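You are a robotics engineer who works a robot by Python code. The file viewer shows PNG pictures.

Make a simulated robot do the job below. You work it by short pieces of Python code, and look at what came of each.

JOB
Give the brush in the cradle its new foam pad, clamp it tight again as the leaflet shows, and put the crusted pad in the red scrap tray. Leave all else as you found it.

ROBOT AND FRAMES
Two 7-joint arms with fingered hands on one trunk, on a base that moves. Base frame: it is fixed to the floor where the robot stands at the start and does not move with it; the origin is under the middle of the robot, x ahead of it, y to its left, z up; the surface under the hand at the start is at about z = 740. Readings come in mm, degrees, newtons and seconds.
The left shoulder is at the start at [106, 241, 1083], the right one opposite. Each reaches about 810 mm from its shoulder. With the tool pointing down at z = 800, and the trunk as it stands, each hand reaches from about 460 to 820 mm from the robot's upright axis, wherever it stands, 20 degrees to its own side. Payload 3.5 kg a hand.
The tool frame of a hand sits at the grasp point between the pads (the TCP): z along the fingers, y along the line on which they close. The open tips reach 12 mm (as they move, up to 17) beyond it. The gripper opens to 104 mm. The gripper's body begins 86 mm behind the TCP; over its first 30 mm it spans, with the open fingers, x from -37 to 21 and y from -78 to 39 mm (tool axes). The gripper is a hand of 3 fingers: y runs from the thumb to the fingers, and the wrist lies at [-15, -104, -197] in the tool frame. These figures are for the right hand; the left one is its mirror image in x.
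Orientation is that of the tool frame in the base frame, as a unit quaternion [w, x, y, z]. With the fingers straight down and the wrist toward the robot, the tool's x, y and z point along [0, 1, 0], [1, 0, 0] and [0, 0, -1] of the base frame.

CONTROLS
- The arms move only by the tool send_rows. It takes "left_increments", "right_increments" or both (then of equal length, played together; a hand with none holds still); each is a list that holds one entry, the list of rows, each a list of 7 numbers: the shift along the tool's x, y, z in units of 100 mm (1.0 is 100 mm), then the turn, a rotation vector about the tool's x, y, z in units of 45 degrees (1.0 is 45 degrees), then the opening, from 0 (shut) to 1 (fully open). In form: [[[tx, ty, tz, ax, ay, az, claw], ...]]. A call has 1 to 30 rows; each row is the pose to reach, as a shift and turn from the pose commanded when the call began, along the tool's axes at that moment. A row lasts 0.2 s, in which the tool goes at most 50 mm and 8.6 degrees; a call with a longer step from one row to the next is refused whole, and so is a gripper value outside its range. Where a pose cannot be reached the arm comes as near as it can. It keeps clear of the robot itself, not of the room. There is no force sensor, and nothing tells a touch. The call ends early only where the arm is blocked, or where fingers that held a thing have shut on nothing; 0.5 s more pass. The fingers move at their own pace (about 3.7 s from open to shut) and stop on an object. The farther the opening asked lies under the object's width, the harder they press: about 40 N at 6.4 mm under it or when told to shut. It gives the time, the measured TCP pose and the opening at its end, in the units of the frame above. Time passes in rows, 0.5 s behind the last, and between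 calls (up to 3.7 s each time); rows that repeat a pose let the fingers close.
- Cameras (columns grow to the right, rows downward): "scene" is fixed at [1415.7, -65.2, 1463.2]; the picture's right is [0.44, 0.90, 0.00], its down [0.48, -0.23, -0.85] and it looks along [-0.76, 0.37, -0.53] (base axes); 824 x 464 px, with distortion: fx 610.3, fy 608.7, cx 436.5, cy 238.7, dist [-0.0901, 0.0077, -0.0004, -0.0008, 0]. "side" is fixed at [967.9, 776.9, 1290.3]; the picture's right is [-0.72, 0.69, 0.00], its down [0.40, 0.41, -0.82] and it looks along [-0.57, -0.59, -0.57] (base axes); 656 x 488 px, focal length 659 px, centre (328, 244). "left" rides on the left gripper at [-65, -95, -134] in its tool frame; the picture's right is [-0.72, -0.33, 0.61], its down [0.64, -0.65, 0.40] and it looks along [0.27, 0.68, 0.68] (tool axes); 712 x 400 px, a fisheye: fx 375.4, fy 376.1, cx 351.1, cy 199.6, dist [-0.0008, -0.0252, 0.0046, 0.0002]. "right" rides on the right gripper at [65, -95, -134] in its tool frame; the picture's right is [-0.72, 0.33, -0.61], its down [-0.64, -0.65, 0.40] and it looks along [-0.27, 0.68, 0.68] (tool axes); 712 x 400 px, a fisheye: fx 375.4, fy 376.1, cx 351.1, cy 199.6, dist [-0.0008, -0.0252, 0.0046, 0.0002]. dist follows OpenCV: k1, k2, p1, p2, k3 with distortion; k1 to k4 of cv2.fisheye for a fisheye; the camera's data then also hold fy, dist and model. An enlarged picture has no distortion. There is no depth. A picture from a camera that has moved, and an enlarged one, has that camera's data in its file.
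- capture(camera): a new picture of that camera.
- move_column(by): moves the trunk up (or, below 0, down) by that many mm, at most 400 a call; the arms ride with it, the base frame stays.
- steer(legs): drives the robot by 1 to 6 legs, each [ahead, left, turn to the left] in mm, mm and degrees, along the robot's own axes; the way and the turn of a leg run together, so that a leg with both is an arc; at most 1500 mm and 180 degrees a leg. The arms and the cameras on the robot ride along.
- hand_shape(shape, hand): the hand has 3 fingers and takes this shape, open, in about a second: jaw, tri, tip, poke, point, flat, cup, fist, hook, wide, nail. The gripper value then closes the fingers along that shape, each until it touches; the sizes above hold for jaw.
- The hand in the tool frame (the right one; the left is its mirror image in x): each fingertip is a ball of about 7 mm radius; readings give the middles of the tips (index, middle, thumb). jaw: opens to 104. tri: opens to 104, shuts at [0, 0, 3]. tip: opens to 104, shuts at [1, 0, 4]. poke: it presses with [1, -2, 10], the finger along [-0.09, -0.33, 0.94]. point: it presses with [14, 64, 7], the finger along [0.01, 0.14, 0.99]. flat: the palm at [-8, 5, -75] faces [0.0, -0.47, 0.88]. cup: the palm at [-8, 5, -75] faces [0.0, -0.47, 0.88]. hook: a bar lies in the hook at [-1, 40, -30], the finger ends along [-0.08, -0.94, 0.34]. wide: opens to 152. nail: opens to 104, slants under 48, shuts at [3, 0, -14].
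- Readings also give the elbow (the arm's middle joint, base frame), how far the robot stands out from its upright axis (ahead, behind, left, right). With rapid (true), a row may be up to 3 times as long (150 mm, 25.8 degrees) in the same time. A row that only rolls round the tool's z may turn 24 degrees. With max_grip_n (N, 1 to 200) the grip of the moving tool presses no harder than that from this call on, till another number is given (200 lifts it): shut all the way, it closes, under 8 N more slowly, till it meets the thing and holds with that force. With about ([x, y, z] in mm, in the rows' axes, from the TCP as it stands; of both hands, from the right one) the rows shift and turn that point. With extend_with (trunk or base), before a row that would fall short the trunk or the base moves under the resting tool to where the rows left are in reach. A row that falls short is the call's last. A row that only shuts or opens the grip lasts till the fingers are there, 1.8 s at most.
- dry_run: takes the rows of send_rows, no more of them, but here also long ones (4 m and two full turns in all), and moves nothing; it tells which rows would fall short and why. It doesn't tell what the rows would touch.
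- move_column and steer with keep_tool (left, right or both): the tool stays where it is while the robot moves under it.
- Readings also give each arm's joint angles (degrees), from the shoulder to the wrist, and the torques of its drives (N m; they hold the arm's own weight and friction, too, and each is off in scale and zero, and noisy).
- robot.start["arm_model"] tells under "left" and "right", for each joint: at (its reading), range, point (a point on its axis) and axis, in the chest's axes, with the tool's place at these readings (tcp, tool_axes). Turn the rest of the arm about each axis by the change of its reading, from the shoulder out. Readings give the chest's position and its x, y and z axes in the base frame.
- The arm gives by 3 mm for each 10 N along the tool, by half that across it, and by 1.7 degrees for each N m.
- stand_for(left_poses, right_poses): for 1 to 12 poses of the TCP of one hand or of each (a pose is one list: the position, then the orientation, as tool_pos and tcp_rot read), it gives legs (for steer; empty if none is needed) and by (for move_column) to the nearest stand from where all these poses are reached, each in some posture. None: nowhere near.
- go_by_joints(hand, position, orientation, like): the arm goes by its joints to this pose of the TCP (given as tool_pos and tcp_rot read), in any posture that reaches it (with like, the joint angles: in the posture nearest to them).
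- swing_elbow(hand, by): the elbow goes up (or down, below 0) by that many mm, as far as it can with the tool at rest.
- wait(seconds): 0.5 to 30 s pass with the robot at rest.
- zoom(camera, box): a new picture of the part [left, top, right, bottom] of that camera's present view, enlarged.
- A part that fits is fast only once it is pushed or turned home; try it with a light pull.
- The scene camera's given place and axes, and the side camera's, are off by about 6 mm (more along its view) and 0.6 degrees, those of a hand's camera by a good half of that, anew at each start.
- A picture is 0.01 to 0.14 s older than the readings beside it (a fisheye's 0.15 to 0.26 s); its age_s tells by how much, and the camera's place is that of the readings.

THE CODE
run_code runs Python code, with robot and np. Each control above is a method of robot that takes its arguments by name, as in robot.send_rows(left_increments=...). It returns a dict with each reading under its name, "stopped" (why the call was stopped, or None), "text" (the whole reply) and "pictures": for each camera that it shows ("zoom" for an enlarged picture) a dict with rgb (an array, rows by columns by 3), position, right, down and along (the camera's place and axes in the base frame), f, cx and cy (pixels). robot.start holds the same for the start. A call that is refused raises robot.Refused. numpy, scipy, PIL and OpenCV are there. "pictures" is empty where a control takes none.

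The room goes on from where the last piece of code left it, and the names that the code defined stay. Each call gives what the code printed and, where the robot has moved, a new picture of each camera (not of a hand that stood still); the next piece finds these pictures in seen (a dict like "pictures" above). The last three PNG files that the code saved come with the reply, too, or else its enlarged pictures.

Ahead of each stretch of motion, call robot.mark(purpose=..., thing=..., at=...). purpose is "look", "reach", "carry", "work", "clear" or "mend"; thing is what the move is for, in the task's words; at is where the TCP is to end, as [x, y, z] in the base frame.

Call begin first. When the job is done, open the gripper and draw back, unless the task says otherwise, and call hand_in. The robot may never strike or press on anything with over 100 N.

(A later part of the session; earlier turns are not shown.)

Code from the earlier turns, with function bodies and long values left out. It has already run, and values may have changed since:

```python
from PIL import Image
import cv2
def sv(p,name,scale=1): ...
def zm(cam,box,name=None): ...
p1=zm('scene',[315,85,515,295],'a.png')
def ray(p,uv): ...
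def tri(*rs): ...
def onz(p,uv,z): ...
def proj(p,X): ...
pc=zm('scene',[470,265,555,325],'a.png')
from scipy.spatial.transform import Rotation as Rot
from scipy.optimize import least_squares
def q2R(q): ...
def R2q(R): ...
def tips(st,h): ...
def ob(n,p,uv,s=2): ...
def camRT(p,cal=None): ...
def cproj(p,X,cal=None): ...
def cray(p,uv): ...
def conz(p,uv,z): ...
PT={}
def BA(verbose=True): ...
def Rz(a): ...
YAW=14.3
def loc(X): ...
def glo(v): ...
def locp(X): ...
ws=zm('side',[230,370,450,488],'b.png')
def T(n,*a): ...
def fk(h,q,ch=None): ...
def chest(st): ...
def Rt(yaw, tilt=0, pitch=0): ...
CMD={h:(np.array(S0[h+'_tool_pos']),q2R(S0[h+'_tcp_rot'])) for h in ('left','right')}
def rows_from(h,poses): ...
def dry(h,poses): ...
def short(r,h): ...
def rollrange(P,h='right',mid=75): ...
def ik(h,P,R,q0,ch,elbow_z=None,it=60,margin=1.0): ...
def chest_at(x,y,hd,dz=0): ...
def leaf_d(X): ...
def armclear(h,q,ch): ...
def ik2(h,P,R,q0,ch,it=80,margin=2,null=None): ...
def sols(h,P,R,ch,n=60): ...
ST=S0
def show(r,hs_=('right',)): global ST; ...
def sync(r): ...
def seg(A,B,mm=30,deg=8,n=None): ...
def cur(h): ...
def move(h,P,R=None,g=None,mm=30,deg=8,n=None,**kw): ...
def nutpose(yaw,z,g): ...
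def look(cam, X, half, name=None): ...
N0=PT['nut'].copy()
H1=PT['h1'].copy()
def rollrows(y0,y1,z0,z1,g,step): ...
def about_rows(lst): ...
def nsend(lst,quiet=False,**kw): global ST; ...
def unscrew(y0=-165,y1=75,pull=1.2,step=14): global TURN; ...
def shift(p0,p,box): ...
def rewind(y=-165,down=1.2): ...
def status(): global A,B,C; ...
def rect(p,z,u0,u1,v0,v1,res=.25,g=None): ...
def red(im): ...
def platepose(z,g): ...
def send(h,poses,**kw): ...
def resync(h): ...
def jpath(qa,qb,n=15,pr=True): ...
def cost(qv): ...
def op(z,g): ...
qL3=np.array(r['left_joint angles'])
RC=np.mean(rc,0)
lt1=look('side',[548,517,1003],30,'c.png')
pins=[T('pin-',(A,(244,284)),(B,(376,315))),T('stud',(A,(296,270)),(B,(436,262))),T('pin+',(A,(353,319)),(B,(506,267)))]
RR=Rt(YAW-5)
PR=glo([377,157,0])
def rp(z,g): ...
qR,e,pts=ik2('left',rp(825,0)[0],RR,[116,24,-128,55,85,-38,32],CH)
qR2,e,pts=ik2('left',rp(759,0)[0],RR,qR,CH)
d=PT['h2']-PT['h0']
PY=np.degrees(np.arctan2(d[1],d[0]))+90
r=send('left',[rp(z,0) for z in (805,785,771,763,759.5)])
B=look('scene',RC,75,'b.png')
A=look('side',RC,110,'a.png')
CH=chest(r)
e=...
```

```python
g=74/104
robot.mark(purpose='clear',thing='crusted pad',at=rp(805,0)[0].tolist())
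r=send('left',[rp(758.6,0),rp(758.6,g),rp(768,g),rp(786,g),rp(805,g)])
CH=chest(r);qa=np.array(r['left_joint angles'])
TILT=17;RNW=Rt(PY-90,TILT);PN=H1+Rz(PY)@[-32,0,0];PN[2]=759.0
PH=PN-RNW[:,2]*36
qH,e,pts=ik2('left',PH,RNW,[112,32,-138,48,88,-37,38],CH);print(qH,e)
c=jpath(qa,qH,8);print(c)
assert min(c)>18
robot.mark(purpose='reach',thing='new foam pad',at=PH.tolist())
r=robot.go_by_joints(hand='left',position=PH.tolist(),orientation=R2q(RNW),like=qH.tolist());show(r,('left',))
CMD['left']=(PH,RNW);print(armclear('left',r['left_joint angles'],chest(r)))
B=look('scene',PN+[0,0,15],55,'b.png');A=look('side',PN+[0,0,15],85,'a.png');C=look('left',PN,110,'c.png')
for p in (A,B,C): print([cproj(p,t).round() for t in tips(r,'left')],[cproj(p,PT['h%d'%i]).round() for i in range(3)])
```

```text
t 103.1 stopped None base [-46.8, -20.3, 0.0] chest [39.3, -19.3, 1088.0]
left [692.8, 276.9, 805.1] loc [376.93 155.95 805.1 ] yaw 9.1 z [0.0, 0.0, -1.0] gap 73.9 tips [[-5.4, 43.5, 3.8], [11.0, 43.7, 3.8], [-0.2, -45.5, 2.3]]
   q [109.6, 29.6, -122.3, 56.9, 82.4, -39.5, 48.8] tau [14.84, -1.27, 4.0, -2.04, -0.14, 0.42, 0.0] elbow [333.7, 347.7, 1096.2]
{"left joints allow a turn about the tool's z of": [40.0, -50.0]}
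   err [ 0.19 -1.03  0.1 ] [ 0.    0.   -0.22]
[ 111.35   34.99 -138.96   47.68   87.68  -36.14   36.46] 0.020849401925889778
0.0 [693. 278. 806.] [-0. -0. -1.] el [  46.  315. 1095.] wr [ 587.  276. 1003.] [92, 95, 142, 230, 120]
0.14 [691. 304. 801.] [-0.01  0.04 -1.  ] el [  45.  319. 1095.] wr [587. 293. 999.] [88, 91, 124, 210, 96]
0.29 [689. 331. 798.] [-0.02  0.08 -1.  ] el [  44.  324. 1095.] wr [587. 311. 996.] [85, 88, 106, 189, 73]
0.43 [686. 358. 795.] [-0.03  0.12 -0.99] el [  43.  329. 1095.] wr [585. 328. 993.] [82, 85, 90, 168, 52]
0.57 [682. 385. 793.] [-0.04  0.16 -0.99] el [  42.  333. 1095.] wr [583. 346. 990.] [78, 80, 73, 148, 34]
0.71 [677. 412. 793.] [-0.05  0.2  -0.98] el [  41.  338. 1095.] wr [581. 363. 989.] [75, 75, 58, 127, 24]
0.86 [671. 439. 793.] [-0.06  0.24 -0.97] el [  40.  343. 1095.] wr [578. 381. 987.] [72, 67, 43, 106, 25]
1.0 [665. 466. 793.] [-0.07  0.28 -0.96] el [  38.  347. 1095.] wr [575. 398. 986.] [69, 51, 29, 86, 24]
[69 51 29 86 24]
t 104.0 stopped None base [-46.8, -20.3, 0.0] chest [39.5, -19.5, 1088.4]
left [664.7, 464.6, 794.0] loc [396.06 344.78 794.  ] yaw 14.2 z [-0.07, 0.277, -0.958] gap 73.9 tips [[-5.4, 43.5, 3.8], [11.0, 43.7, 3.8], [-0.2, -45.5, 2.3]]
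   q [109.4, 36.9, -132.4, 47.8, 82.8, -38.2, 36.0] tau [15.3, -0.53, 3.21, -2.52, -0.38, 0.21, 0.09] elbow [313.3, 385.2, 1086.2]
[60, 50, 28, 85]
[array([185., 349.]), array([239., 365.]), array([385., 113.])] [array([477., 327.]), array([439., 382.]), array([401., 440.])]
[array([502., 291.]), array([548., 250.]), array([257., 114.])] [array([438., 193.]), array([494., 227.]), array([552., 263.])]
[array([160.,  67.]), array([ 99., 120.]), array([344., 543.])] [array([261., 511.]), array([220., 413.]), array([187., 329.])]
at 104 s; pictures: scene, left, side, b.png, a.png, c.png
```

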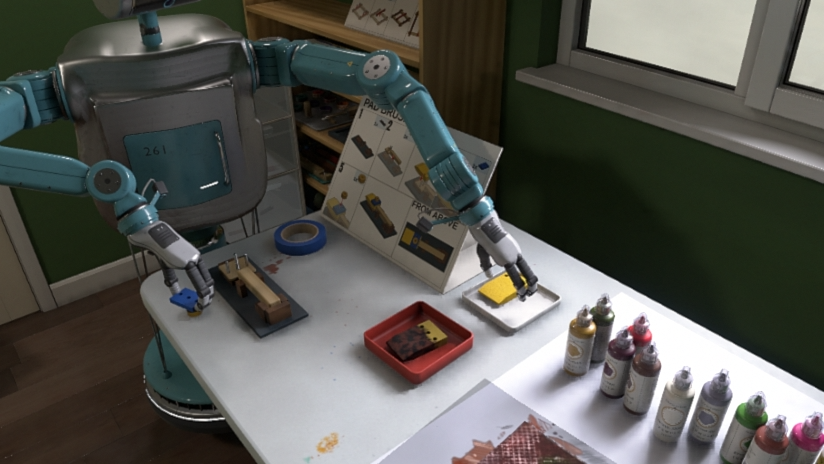

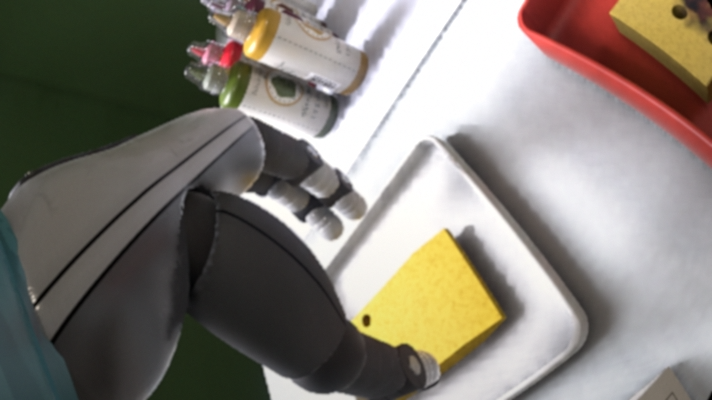

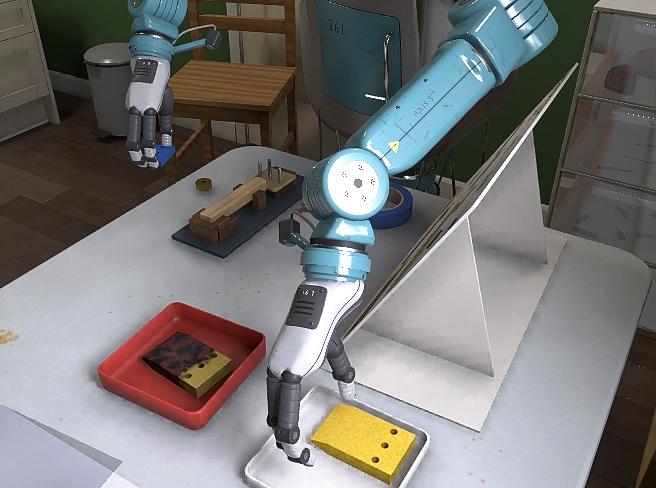

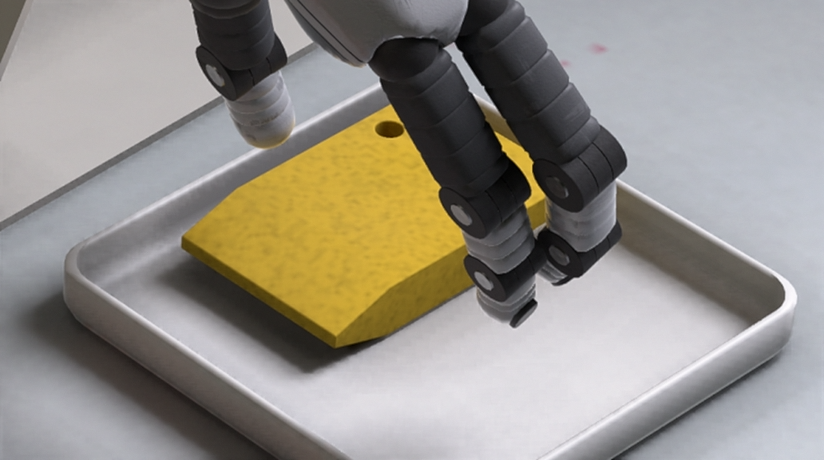

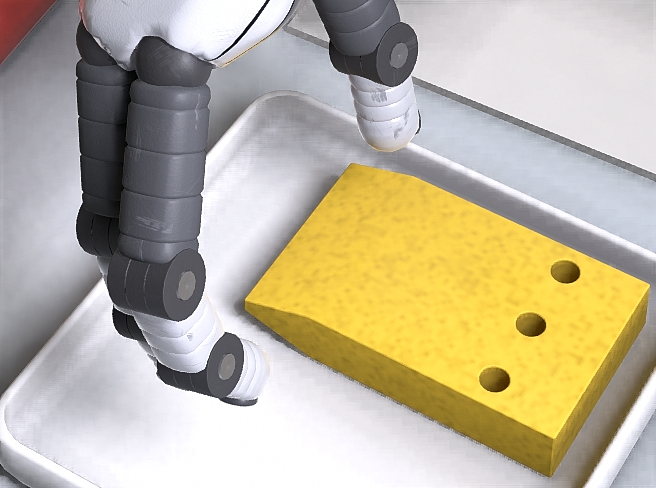

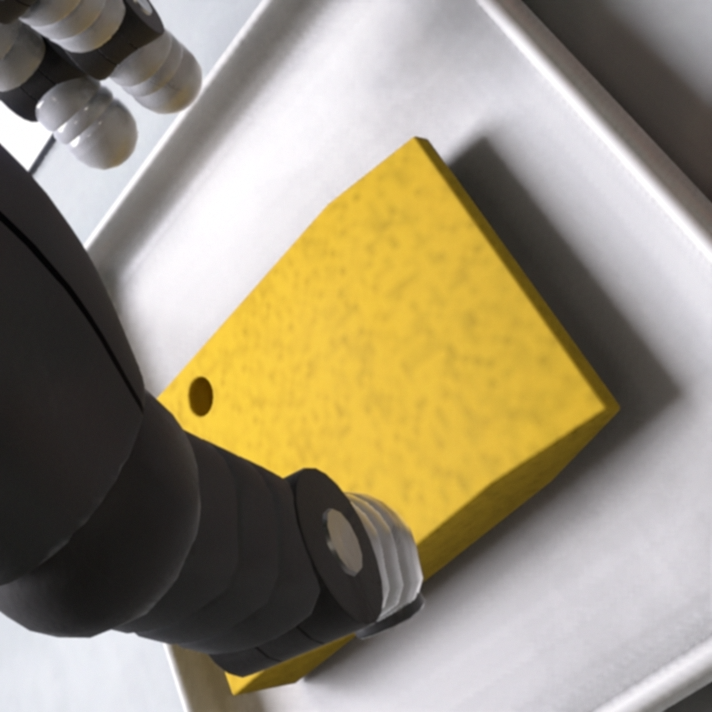

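```python
h0=T('h0',(A,(565,272)),(B,(388,129)))
hh=[conz(A,uv,760.6) for uv in ((565,272),(530,324),(494,380))]
for x in hh: print(x,loc(x))
T('tipA',(A,(352,164)),(B,(182,237)));T('tipB',(A,(246,300)),(B,(335,336)))
d=hh[2]-hh[0];print(np.degrees(np.arctan2(d[1],d[0])))
T('thumb',(A,(389,122)),(B,(266,120)));print([loc(t) for t in tips(r,'left')])
print([loc(conz(A,uv,754.3)).round(1) for uv in ((330,111),(500,181),(640,246),(500,172),(130,270))])
def grid(im,u0,u1,v0,v1,res=.25,st=10):
    im=im.copy()
    for u in range(int(np.ceil(u0/st))*st,u1,st):
        x=int((u-u0)/res);cv2.line(im,(x,0),(x,8),(255,0,0),1)
        if u%20==0: cv2.putText(im,str(u),(x-12,22),0,.4,(255,0,0),1)
    for v in range(int(np.ceil(v0/st))*st,v1,st):
        y=int((v1-v)/res);cv2.line(im,(0,y),(8,y),(255,0,0),1)
        if v%20==0: cv2.putText(im,str(v),(10,y+4),0,.4,(255,0,0),1)
    return im
A2=zm('side',[240,360,460,488],'b.png');A2['cam']='side'
Image.fromarray(grid(rect(A2,754.3,290,480,280,450),290,480,280,450)).save('a.png')
A3=zm('side',[240,120,520,400],'c.png');A3['cam']='side'
```

```text
h0 [605.26 505.78 760.33] [348.64 399.36 760.33] [0.3, 0.3]
[605.76 506.07 760.6 ] [349.2  399.53 760.6 ]
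[624.95 510.73 760.6 ] [368.94 399.3  760.6 ]
[644.43 515.83 760.6 ] [389.08 399.43 760.6 ]
tipA [614.99 436.5  754.24] [340.95 329.83 754.24] [0.1, 0.1]
tipB [668.46 450.12 754.48] [396.13 329.82 754.48] [0.0, 0.0]
14.161340629919689
thumb [621.32 455.89 790.01] [351.88 347.05 790.01] [0.3, 0.3]
[array([439.56, 340.61, 788.83]), array([439.78, 356.33, 793.52]), array([350.57, 345.33, 791.72])]
[array([327.3, 314.5, 754.3]), array([325.3, 368. , 754.3]), array([326. , 410.8, 754.3]), array([322.4, 366.5, 754.3]), array([403.7, 298. , 754.3])]
at 104 s; pictures: b.png, a.png, c.png
```

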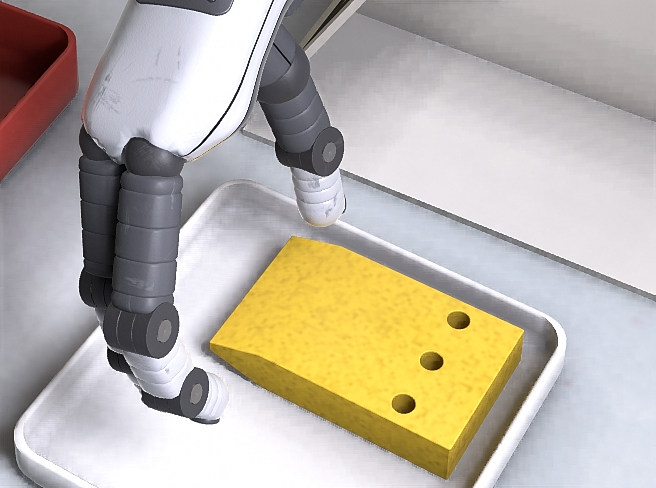

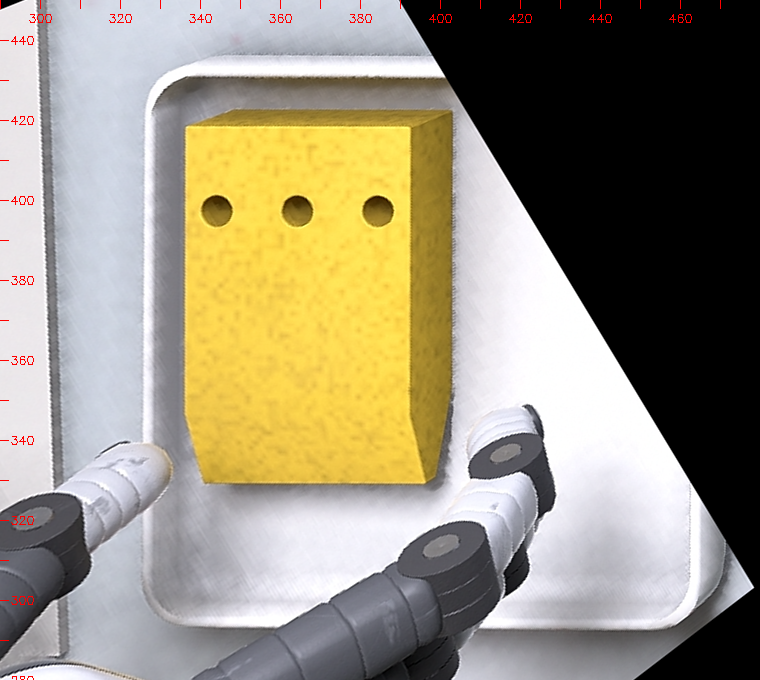

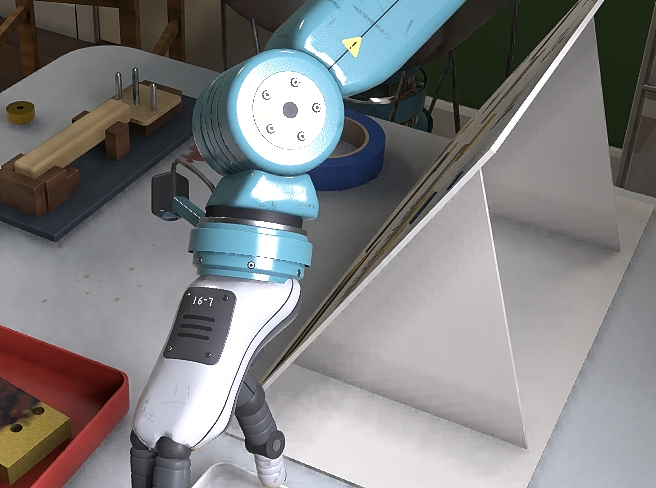

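```python
H2=hh[1].copy();PY=104.16
T('rim',(A,(274,92)),(B,(72,255)))
# rim height: match the rim line seen by both cameras
for z in (752,753,754,755,756,757):
    print(z,[loc(conz(A,uv,z))[0].round(1) for uv in ((500,181),(500,172))],[loc(conz(B,uv,z))[0].round(1) for uv in ((150,211),(150,205))])
E0=np.array([583.74,376.62,742.31]);E1=np.array([538.16,518.77,1004.71])
TILT=22;RNW=Rt(PY-90,TILT);PN=glo([392,378,759])
edge=np.array([RNW.T@(E0+(E1-E0)*t-PN) for t in np.linspace(.15,.95,33)])
print(edge[::4].round())
def overlay(p,h,name):
    P,R=np.array(ST[h+'_tool_pos']),q2R(ST[h+'_tcp_rot']);im=p['rgb'].copy()
    for e in edge:
        e=e*[1 if h=='left' else -1,1,1];uv=cproj(p,P+R@e);cv2.circle(im,(int(uv[0]),int(uv[1])),3,(255,0,0),-1)
    Image.fromarray(im).save(name)
def hp(h): return np.array(ST[h+'_tool_pos'])+q2R(ST[h+'_tcp_rot'])@[0,-50,-110]
overlay(look('side',hp('right'),110),'right','a.png');overlay(look('scene',hp('left'),130),'left','b.png');overlay(look('side',hp('left'),170),'left','c.png')
```

```text
rim [613.99 404.29 758.28] [332.03 298.87 758.28] [0.4, 0.4]
752 [np.float64(323.4), np.float64(320.5)] [np.float64(325.1), np.float64(323.1)]
753 [np.float64(324.2), np.float64(321.3)] [np.float64(326.0), np.float64(324.1)]
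754 [np.float64(325.0), np.float64(322.2)] [np.float64(326.9), np.float64(325.0)]
755 [np.float64(325.9), np.float64(323.0)] [np.float64(327.9), np.float64(326.0)]
756 [np.float64(326.7), np.float64(323.8)] [np.float64(328.8), np.float64(326.9)]
757 [np.float64(327.5), np.float64(324.6)] [np.float64(329.8), np.float64(327.9)]
[[ -62.  -97.  -50.]
 [ -39.  -98.  -68.]
 [ -15.  -99.  -87.]
 [   9. -100. -106.]
 [  32. -101. -125.]
 [  56. -102. -143.]
 [  80. -103. -162.]
 [ 103. -104. -181.]
 [ 127. -105. -200.]]
at 104 s; pictures: a.png, b.png, c.png
```

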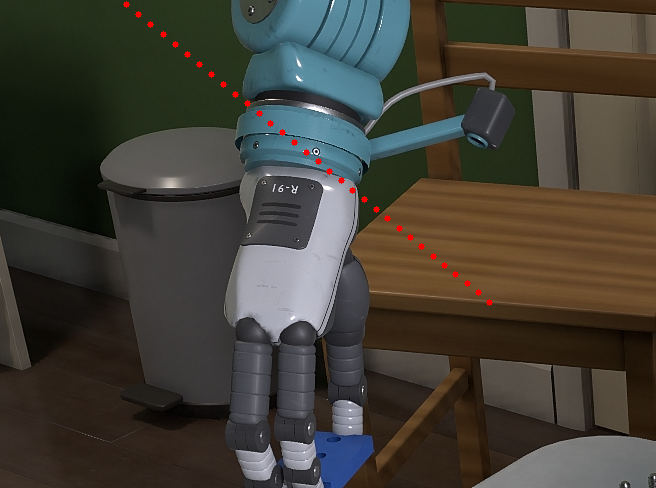

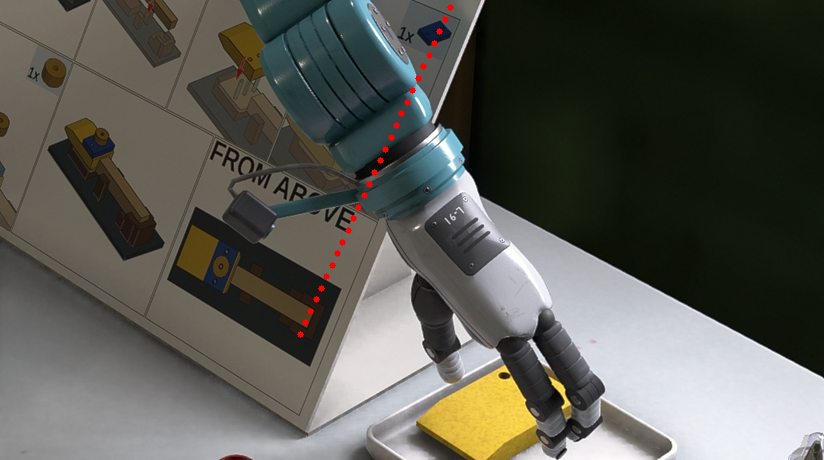

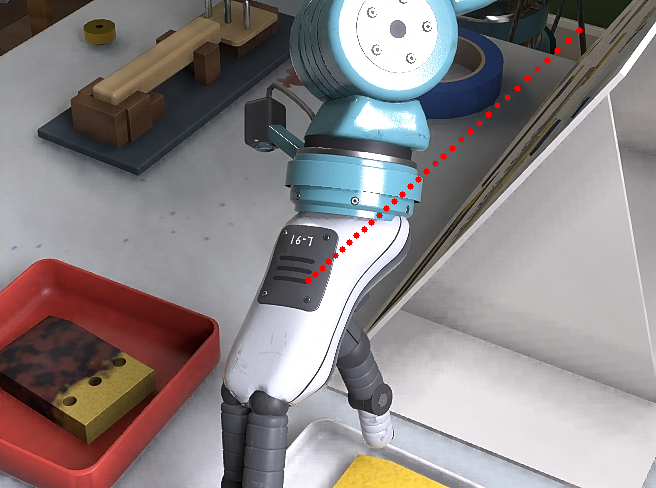

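```python
Pb=look('scene',hp('left'),130);Pc=look('side',hp('left'),170)
P,R=np.array(ST['left_tool_pos']),q2R(ST['left_tcp_rot'])
cc=T('collar',(Pc,(354,183)),(Pb,(411,176)));print(R.T@(cc-P))
for p,w in ((Pc,135),(Pb,116)): print(w/p['f']*((cc-p['position'])@p['along'])/2)
print('j6 housing radius',62/Pc['f']*((P+R@[15,-104,-197]-Pc['position'])@Pc['along']-25))
ims=[]
for z in (755,758):
    ims.append(np.hstack([grid(rect(p,z,315,400,285,370,.2),315,400,285,370,.2) for p in (ws,pc)]))
Image.fromarray(np.vstack(ims)).save('a.png')
```

```text
collar [611.28 425.97 930.75] [334.76 320.54 930.75] [1.8, 1.8]
[  15.8   -61.21 -138.02]
32.698824562338054
32.89203836117097
j6 housing radius 29.086192162417387
at 104 s; pictures: a.png
```

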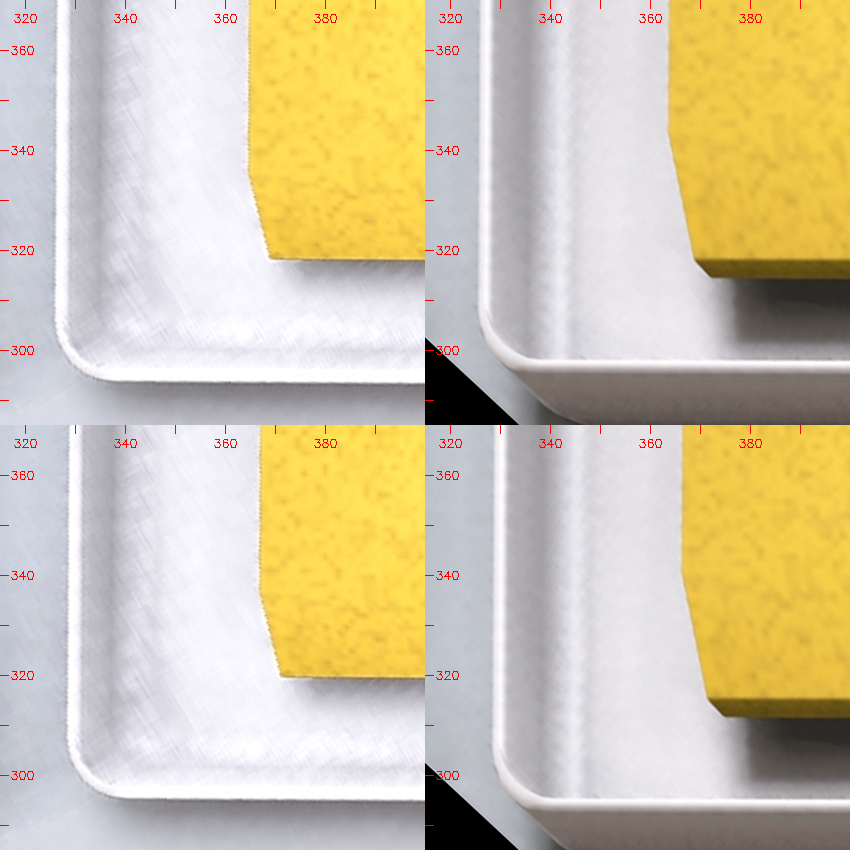

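```python
d=resync('left');print(d)
CMD['left']=(CMD['left'][0]+d.mean(0),CMD['left'][1])
def npo(u,v,z,gap): return (glo([u,v,z]),RNW,gap/104)
c0=cur('left')
pth=seg(c0,npo(392,368,785,104),n=5)+[npo(391.8,374,773,104),npo(391.8,377,766,104)]
robot.mark(purpose='reach',thing='new foam pad',at=pth[-1][0].tolist())
r=send('left',pth)
print([loc(t) for t in tips(r,'left')],armclear('left',r['left_joint angles'],chest(r)))
B=look('scene',glo([370,377,765]),55,'b.png');A=look('side',glo([360,377,765]),85,'a.png');C=look('side',hp('left'),170,'c.png')
```

```text
[[ 0.65 -0.23 -0.33]
 [ 0.33  0.14 -0.17]
 [ 0.39  0.51 -0.58]]
t 106.0 stopped None base [-46.8, -20.3, 0.0] chest [39.5, -19.2, 1087.8]
left [652.2, 492.9, 766.0] loc [390.94 375.29 766.  ] yaw 14.2 z [-0.093, 0.364, -0.927] gap 97.9 tips [[-6.0, 57.2, 3.2], [11.7, 58.8, 3.4], [0.1, -58.4, 1.5]]
   q [102.3, 39.1, -123.0, 46.0, 70.1, -40.7, 36.6] tau [15.04, 0.39, 2.95, -2.09, -0.42, 0.17, 0.09] elbow [303.3, 392.0, 1059.0]
{"left joints allow a turn about the tool's z of": [10.0, -40.0]}
   err [-0.41 -1.87  0.  ] [0.02 0.06 0.01]
[array([448.13, 370.8 , 760.73]), array([449.77, 387.28, 767.18]), array([332.54, 376.08, 764.7 ])] [32, 24, 2, 49]
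at 109 s; pictures: scene, left, side, b.png, a.png, c.png
```

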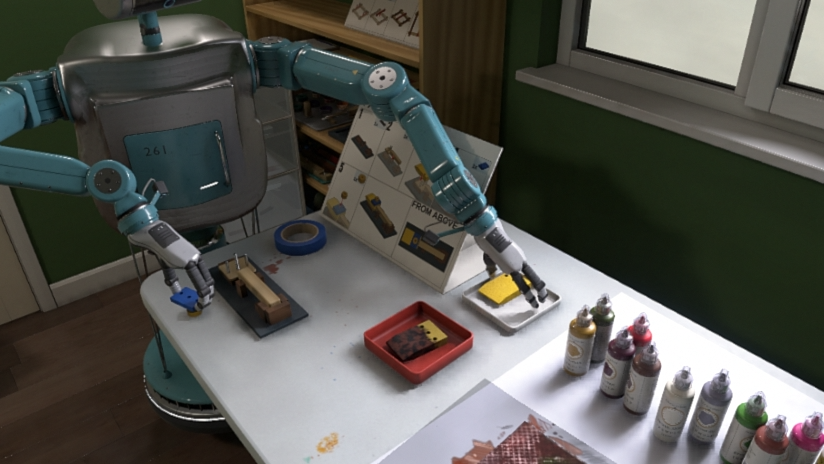

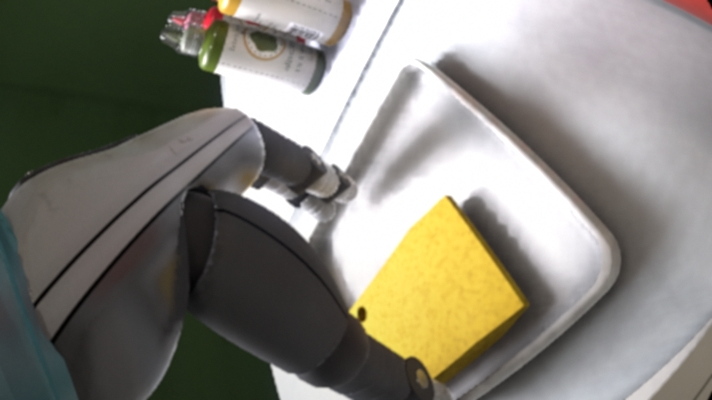

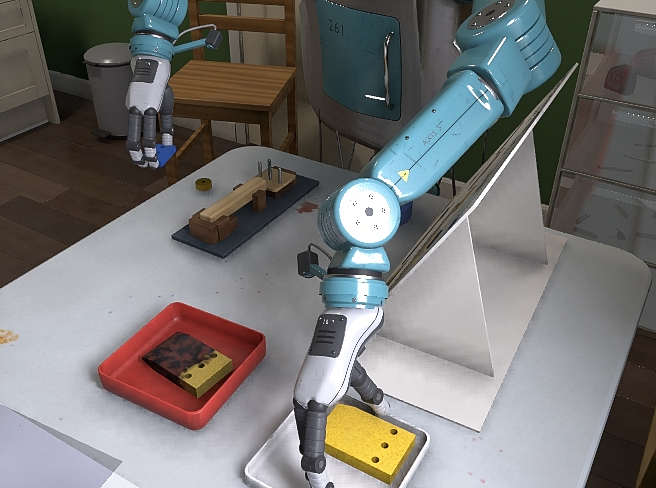

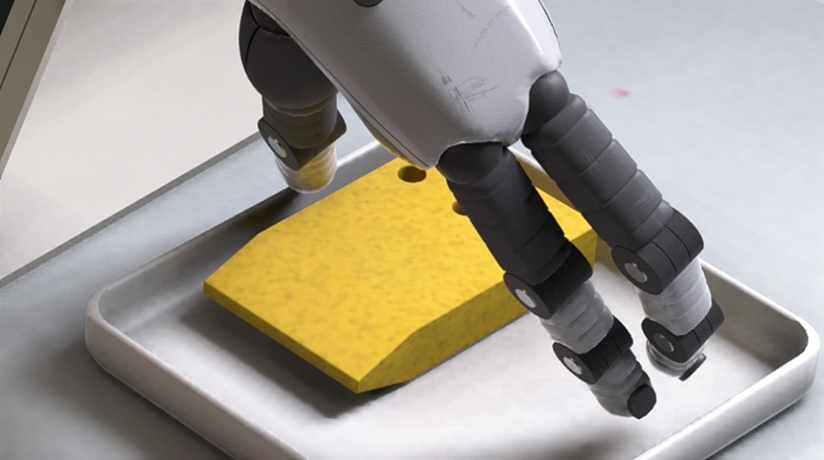

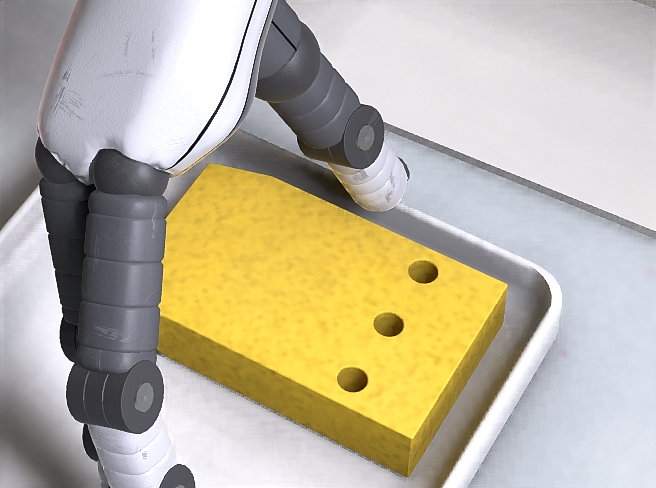

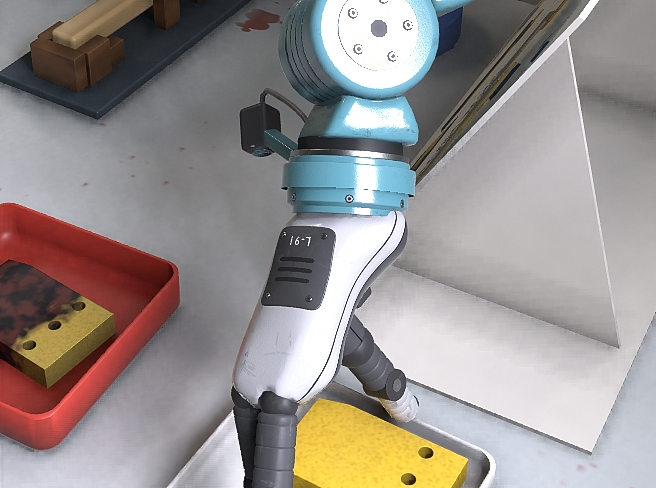

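```python
th=T('thumb',(A,(381,184)),(B,(308,166)))
print(loc(conz(A,(388,324),760.6)))
lt=loc(th);assert abs(lt[0]-333)<2.5 and abs(lt[2]-764)<2 and abs(lt[1]-377.5)<2.5
robot.mark(purpose='reach',thing='new foam pad',at=npo(393,377.4,759.3,0)[0].tolist())
pth=[npo(392.3,377.4,765,98),npo(392.3,377.4,764,93),npo(392.5,377.4,763,88),npo(392.8,377.4,762,83),npo(393,377.4,760.5,78),npo(393,377.4,759.4,73),npo(393,377.4,759.4,0)]
r=send('left',pth,max_grip_n=8)
print([loc(t) for t in tips(r,'left')],armclear('left',r['left_joint angles'],chest(r)))
B=look('scene',glo([390,377,765]),55,'b.png');A=look('side',glo([390,385,765]),85,'a.png');C=look('left',glo([390,370,760]),110,'c.png')
```

```text
thumb [593.61 480.34 763.91] [331.07 377.59 763.91] [0.2, 0.2]
[368.92 399.32 760.6 ]
t 112.8 stopped None base [-46.8, -20.3, 0.0] chest [39.5, -19.2, 1087.8]
left [653.0, 493.9, 759.5] loc [391.96 376.06 759.5 ] yaw 14.2 z [-0.094, 0.365, -0.926] gap 51.3 tips [[-6.5, 32.2, 4.4], [11.8, 31.2, 3.5], [-0.4, -34.7, 2.4]]
   q [101.1, 38.5, -122.6, 44.4, 70.4, -39.9, 36.1] tau [14.39, -0.17, 3.16, -2.14, -0.34, 0.24, 0.07] elbow [309.9, 388.2, 1056.4]
{"left joints allow a turn about the tool's z of": [10.0, -40.0]}
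   err [-0.67 -1.55  0.1 ] [0.09 0.15 0.02]
[array([424.14, 371.63, 752.91]), array([423.19, 388.25, 760.63]), array([357.26, 376.67, 757.2 ])] [31, 20, 0, 46]
at 113 s; pictures: scene, left, side, b.png, a.png, c.png
```

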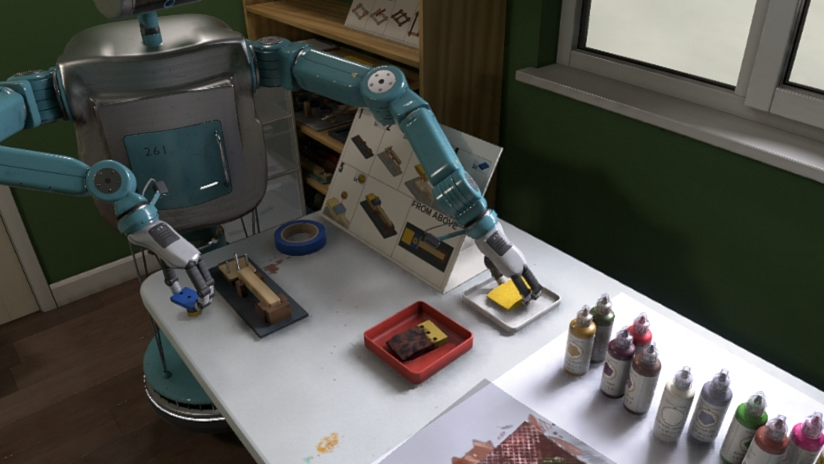

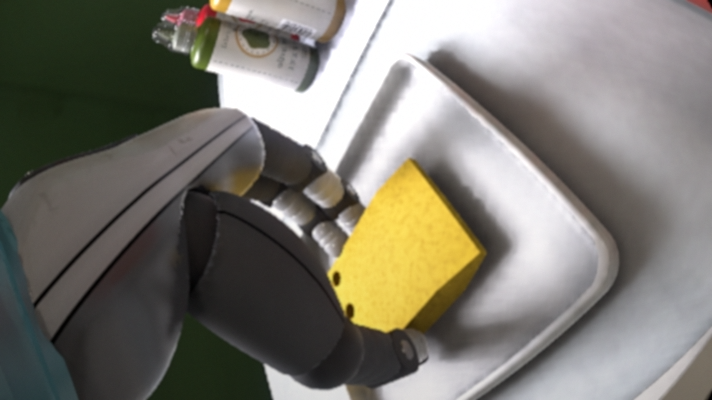

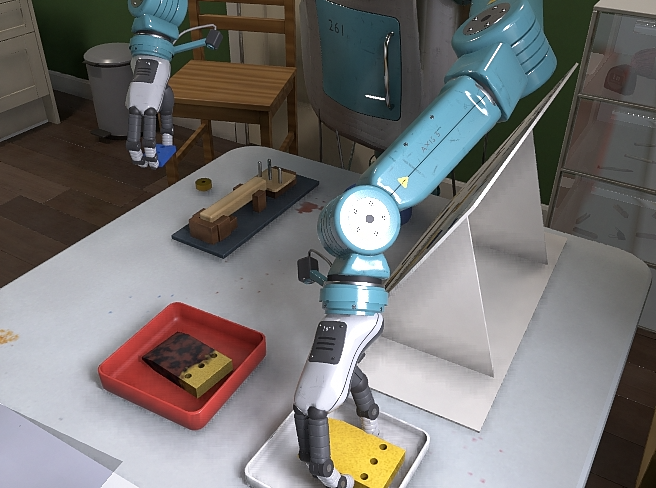

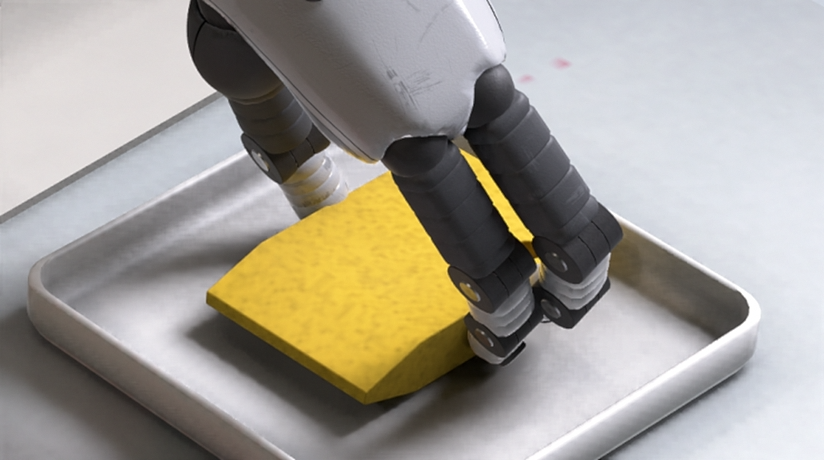

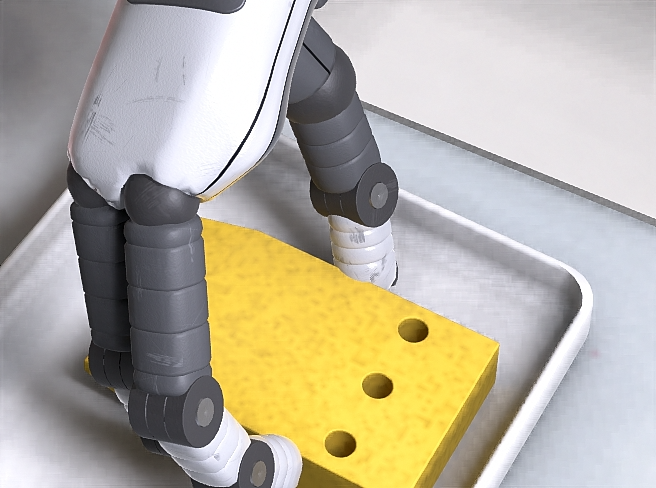

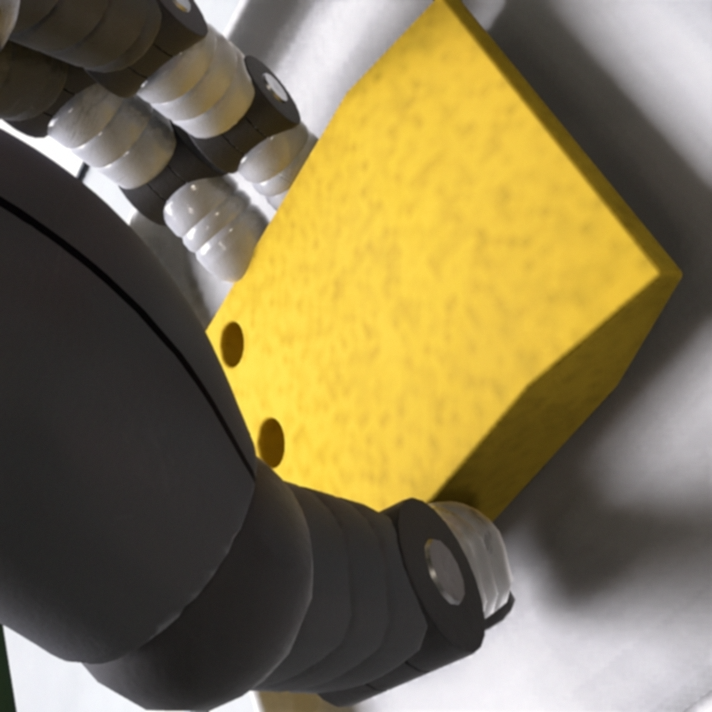

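```python
PM={'h+':(0,20,0),'h0':(0,0,0),'h-':(0,-20,0),'r+':(20.6,28,0),'r-':(20.6,-28,0),'r+b':(20.6,28,-16),'r-b':(20.6,-28,-16),'b+':(-49.8,28,0),'b-':(-49.8,-28,0),'t+':(-69.7,27.8,-6),'t-':(-69.7,-27.8,-6),'t+b':(-69.7,27.8,-10),'t-b':(-69.7,-27.8,-10)}
def fitpose(M,obs,P0,yaw0):
    def un(x): return np.array(P0)+x[:3],Rz(yaw0)@Rot.from_rotvec(np.radians(x[3:])).as_matrix()
    def f(x):
        P,R=un(x);return np.concatenate([cproj(p,P+R@np.array(M[k]))-uv for p,k,uv in obs])
    s=least_squares(f,np.zeros(6),loss='soft_l1',f_scale=1.5);P,R=un(s.x)
    print('pos',P,'loc',loc(P),'rot',s.x[3:],'res',s.fun.round(1));return P,R
Pp,Rp=fitpose(PM,[(A,'h+',(413,330)),(A,'h0',(377,385)),(A,'h-',(340,444)),(A,'r+',(499,344)),(B,'t+',(207,292)),(B,'t-',(367,392)),(B,'b+',(267,238))],glo([392,399,761]),PY)
```

```text
pos [647.32 516.53 761.54] loc [392.05 399.4  761.54] rot [-0.41  0.    0.16] res [ 0.4  0.5 -0.   0.9 -1.1 -0.2  0.6 -1.2  1.9 -1.7  0.1 -0.2 -3.6  2.8]
at 113 s; pictures: none, as the robot has not moved
```

```python
Pc_,Rc_=CMD['left'];TPp=Rc_.T@(Pp-Pc_);TPr=Rc_.T@Rp;print(TPp)
robot.mark(purpose='carry',thing='new foam pad',at=npo(390,335,830,0)[0].tolist())
r=send('left',[npo(393,376,765,0),npo(393,371,777,0),npo(393,362,793,0),npo(392,349,812,0),npo(390,335,830,0)])
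CH=chest(r);qa=np.array(r['left_joint angles']);print(armclear('left',qa,CH))
d=pins[2]-pins[0];BY=np.degrees(np.arctan2(d[1],d[0]))-90;print(BY)
def padto(P,yaw=None):
    R=Rz(BY if yaw is None else yaw)@TPr.T;return (np.array(P)-R@TPp,R,0)
W=padto(glo([30,5,856]))
qW,e,pts=ik2('left',W[0],W[1],[128,28,-128,140,40,-50,58],CH);print(qW,e)
print(jpath(qa,qW,12))
for t in np.linspace(0,1,12):
    P,R,_,_=fk('left',qa+(qW-qa)*t,CH);X=np.array([P+R@(TPp+TPr@np.array(v)) for v in PM.values()]);print(loc(X.mean(0)).round(),X[:,2].min().round())
print(dry('left',[W,padto(glo([0.4,1.2,833])),padto(glo([0.4,1.2,790]))])['text'])
```

```text
[21.19 -1.01  6.26]
t 114.3 stopped None base [-46.8, -20.3, 0.0] chest [39.6, -19.1, 1087.8]
left [660.6, 452.8, 829.0] loc [389.18 334.36 829.  ] yaw 14.2 z [-0.094, 0.365, -0.926] gap 50.8 tips [[-6.5, 32.2, 4.4], [11.8, 31.2, 3.5], [-0.4, -34.7, 2.4]]
   q [110.7, 39.7, -120.8, 55.7, 67.3, -51.2, 39.5] tau [15.1, -1.41, 4.03, -1.53, -0.41, 0.1, 0.11] elbow [305.4, 396.0, 1097.2]
{"left joints allow a turn about the tool's z of": [40.0, -50.0]}
   err [-0.64 -0.83 -1.  ] [0.09 0.15 0.02]
[60, 62, 51, 117]
13.108001811480847
[ 131.45   32.37 -128.2   139.82   37.26  -40.55   50.63] 0.05407897386819169
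0.0 [660. 453. 830.] [-0.09  0.36 -0.93] el [  32.  366. 1097.] wr [ 574.  369. 1019.] [60, 62, 51, 117, 17]
0.09 [665. 403. 832.] [-0.04  0.38 -0.92] el [  33.  363. 1105.] wr [ 568.  331. 1020.] [69, 72, 77, 149, 22]
0.18 [664. 353. 835.] [ 0.02  0.39 -0.92] el [  33.  360. 1114.] wr [ 556.  294. 1022.] [78, 81, 108, 177, 51]
0.27 [655. 304. 838.] [ 0.08  0.39 -0.92] el [  33.  357. 1122.] wr [ 539.  260. 1024.] [86, 89, 141, 202, 84]
0.36 [640. 256. 841.] [ 0.14  0.38 -0.91] el [  33.  354. 1130.] wr [ 518.  228. 1026.] [95, 98, 175, 223, 116]
0.45 [619. 211. 844.] [ 0.2   0.36 -0.91] el [  32.  351. 1139.] wr [ 493.  200. 1028.] [103, 107, 206, 240, 145]
0.55 [591. 169. 846.] [ 0.25  0.33 -0.91] el [  31.  349. 1147.] wr [ 465.  176. 1031.] [111, 116, 232, 252, 171]
0.64 [557. 132. 848.] [ 0.29  0.29 -0.91] el [  30.  346. 1156.] wr [ 433.  157. 1033.] [117, 124, 251, 258, 192]
0.73 [517.  99. 849.] [ 0.33  0.25 -0.91] el [  28.  344. 1165.] wr [ 400.  142. 1035.] [121, 133, 258, 260, 209]
0.82 [473.  72. 851.] [ 0.35  0.2  -0.92] el [  26.  341. 1173.] wr [ 364.  132. 1037.] [125, 142, 260, 257, 220]
0.91 [424.  52. 852.] [ 0.36  0.14 -0.92] el [  24.  339. 1182.] wr [ 328.  126. 1040.] [129, 150, 258, 249, 226]
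1.0 [373.  39. 854.] [ 0.36  0.09 -0.93] el [  22.  336. 1190.] wr [ 291.  126. 1043.] [132, 157, 252, 237, 227]
[ 60  62  51 117  17]
[388. 334. 827.] 816.0
[380. 284. 830.] 819.0
[366. 237. 832.] 822.0
[346. 191. 835.] 825.0
[320. 149. 838.] 828.0
[288. 111. 841.] 831.0
[250.  77. 843.] 833.0
[208.  49. 845.] 835.0
[162.  28. 847.] 837.0
[112.  13. 848.] 838.0
[ 61.   5. 849.] 839.0
[  7.   5. 851.] 840.0
every row is in reach
left fingertips at the last pose, as now bent (base frame): [[348.0, -4.0, 782.0], [363.0, -1.0, 788.0], [338.0, 62.0, 786.0]]
at 114 s; pictures: scene, left, side
```

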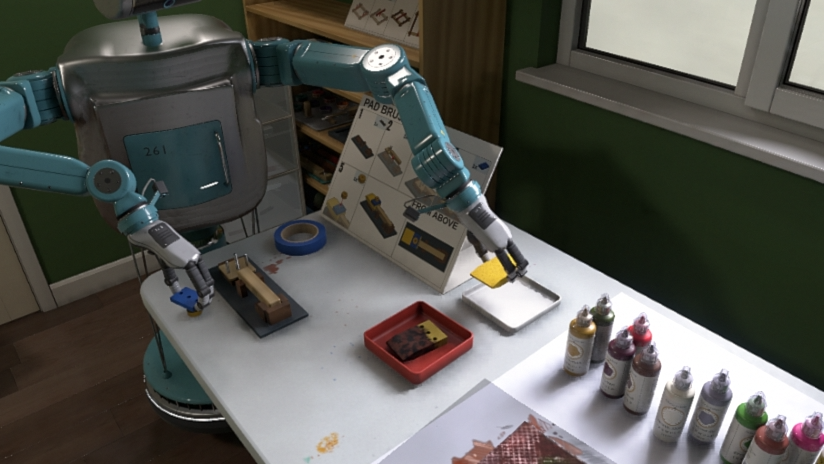

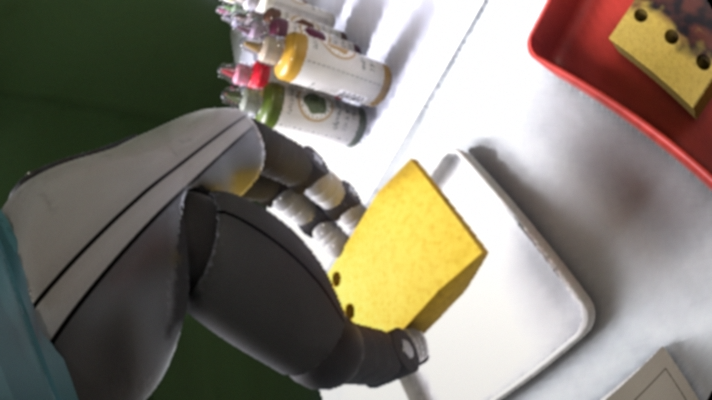

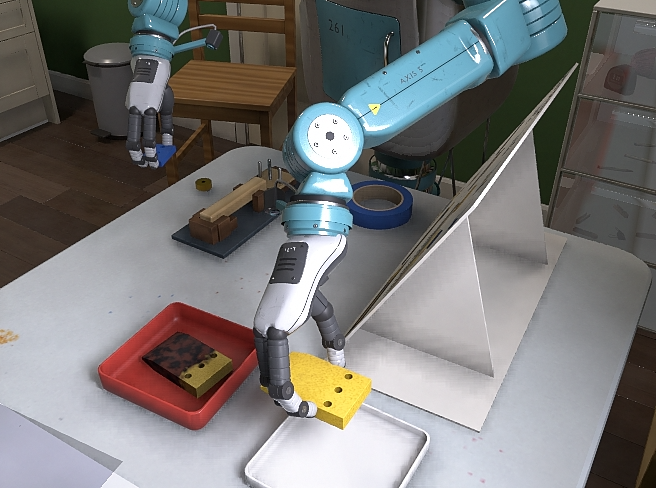

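```python
W=padto(glo([20,3,847]))
qW,e,pts=ik2('left',W[0],W[1],[128,28,-130,140,40,-50,58],CH);print(qW,e);assert e<1
HV=padto(glo([0.4,1.2,833]))
robot.mark(purpose='carry',thing='new foam pad',at=HV[0].tolist())
r=robot.go_by_joints(hand='left',position=W[0].tolist(),orientation=R2q(W[1]),like=qW.tolist());show(r,('left',))
CMD['left']=W[:2]
assert not r['stopped'] and r['left_finger_gap']>45
r=send('left',seg(W,HV,n=3))
print(armclear('left',r['left_joint angles'],chest(r)))
B=look('scene',N0+[-8,0,3],50,'b.png');A=look('side',N0+[-8,0,3],52,'a.png');C=look('left',N0+[-15,0,15],110,'c.png')
Pe,Re=CMD['left'][0]+CMD['left'][1]@TPp,CMD['left'][1]@TPr
for p in (A,B): print({k:cproj(p,Pe+Re@np.array(v)).round().tolist() for k,v in PM.items()},[cproj(p,x).round(1) for x in pins])
```

```text
[ 129.34   30.95 -128.04  140.92   33.85  -43.14   53.76] 0.030018579824818613
t 117.1 stopped None base [-46.7, -20.3, 0.0] chest [39.7, -19.9, 1088.3]
left [364.2, 35.3, 844.0] loc [ -1.16   3.   844.  ] yaw -76.7 z [0.361, 0.089, -0.928] gap 50.8 tips [[-6.5, 32.2, 4.4], [11.8, 31.2, 3.5], [-0.4, -34.7, 2.4]]
   q [126.3, 32.7, -125.5, 140.9, 35.0, -45.0, 50.7] tau [9.84, -1.13, 4.53, -0.09, -0.33, 0.17, 0.0] elbow [309.4, 365.1, 1173.1]
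t 118.1 stopped None base [-46.8, -20.3, 0.0] chest [39.4, -19.9, 1088.3]
left [345.1, 26.9, 830.1] loc [-21.75  -0.42 830.1 ] yaw -76.6 z [0.361, 0.09, -0.928] gap 50.8 tips [[-6.5, 32.2, 4.4], [11.8, 31.2, 3.5], [-0.4, -34.7, 2.4]]
   q [121.6, 30.8, -124.3, 143.0, 30.5, -50.5, 54.0] tau [9.49, -1.01, 4.38, 0.66, -0.47, 0.04, 0.08] elbow [323.6, 354.9, 1151.7]
{"left joints allow a turn about the tool's z of": [30.0, 0.0]}
   err [ 0.15 -1.14 -0.76] [-0.21  0.1   0.44]
[124, 131, 244, 230]
{'h+': [370.0, 216.0], 'h0': [306.0, 197.0], 'h-': [243.0, 178.0], 'r+': [347.0, 255.0], 'r-': [168.0, 201.0], 'r+b': [350.0, 313.0], 'r-b': [172.0, 258.0], 'b+': [508.0, 151.0], 'b-': [333.0, 101.0], 't+': [551.0, 144.0], 't-': [379.0, 96.0], 't+b': [551.0, 158.0], 't-b': [379.0, 110.0]} [array([250.7, 292.4]), array([310.1, 276.7]), array([375.5, 332.2])]
{'h+': [493.0, 158.0], 'h0': [414.0, 186.0], 'h-': [334.0, 215.0], 'r+': [562.0, 182.0], 'r-': [337.0, 265.0], 'r+b': [573.0, 238.0], 'r-b': [350.0, 322.0], 'b+': [436.0, 64.0], 'b-': [217.0, 141.0], 't+': [406.0, 53.0], 't-': [190.0, 128.0], 't+b': [409.0, 67.0], 't-b': [193.0, 142.0]} [array([358.9, 328.9]), array([430.9, 265. ]), array([515.2, 271.5])]
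at 118 s; pictures: scene, left, side, b.png, a.png, c.png
```

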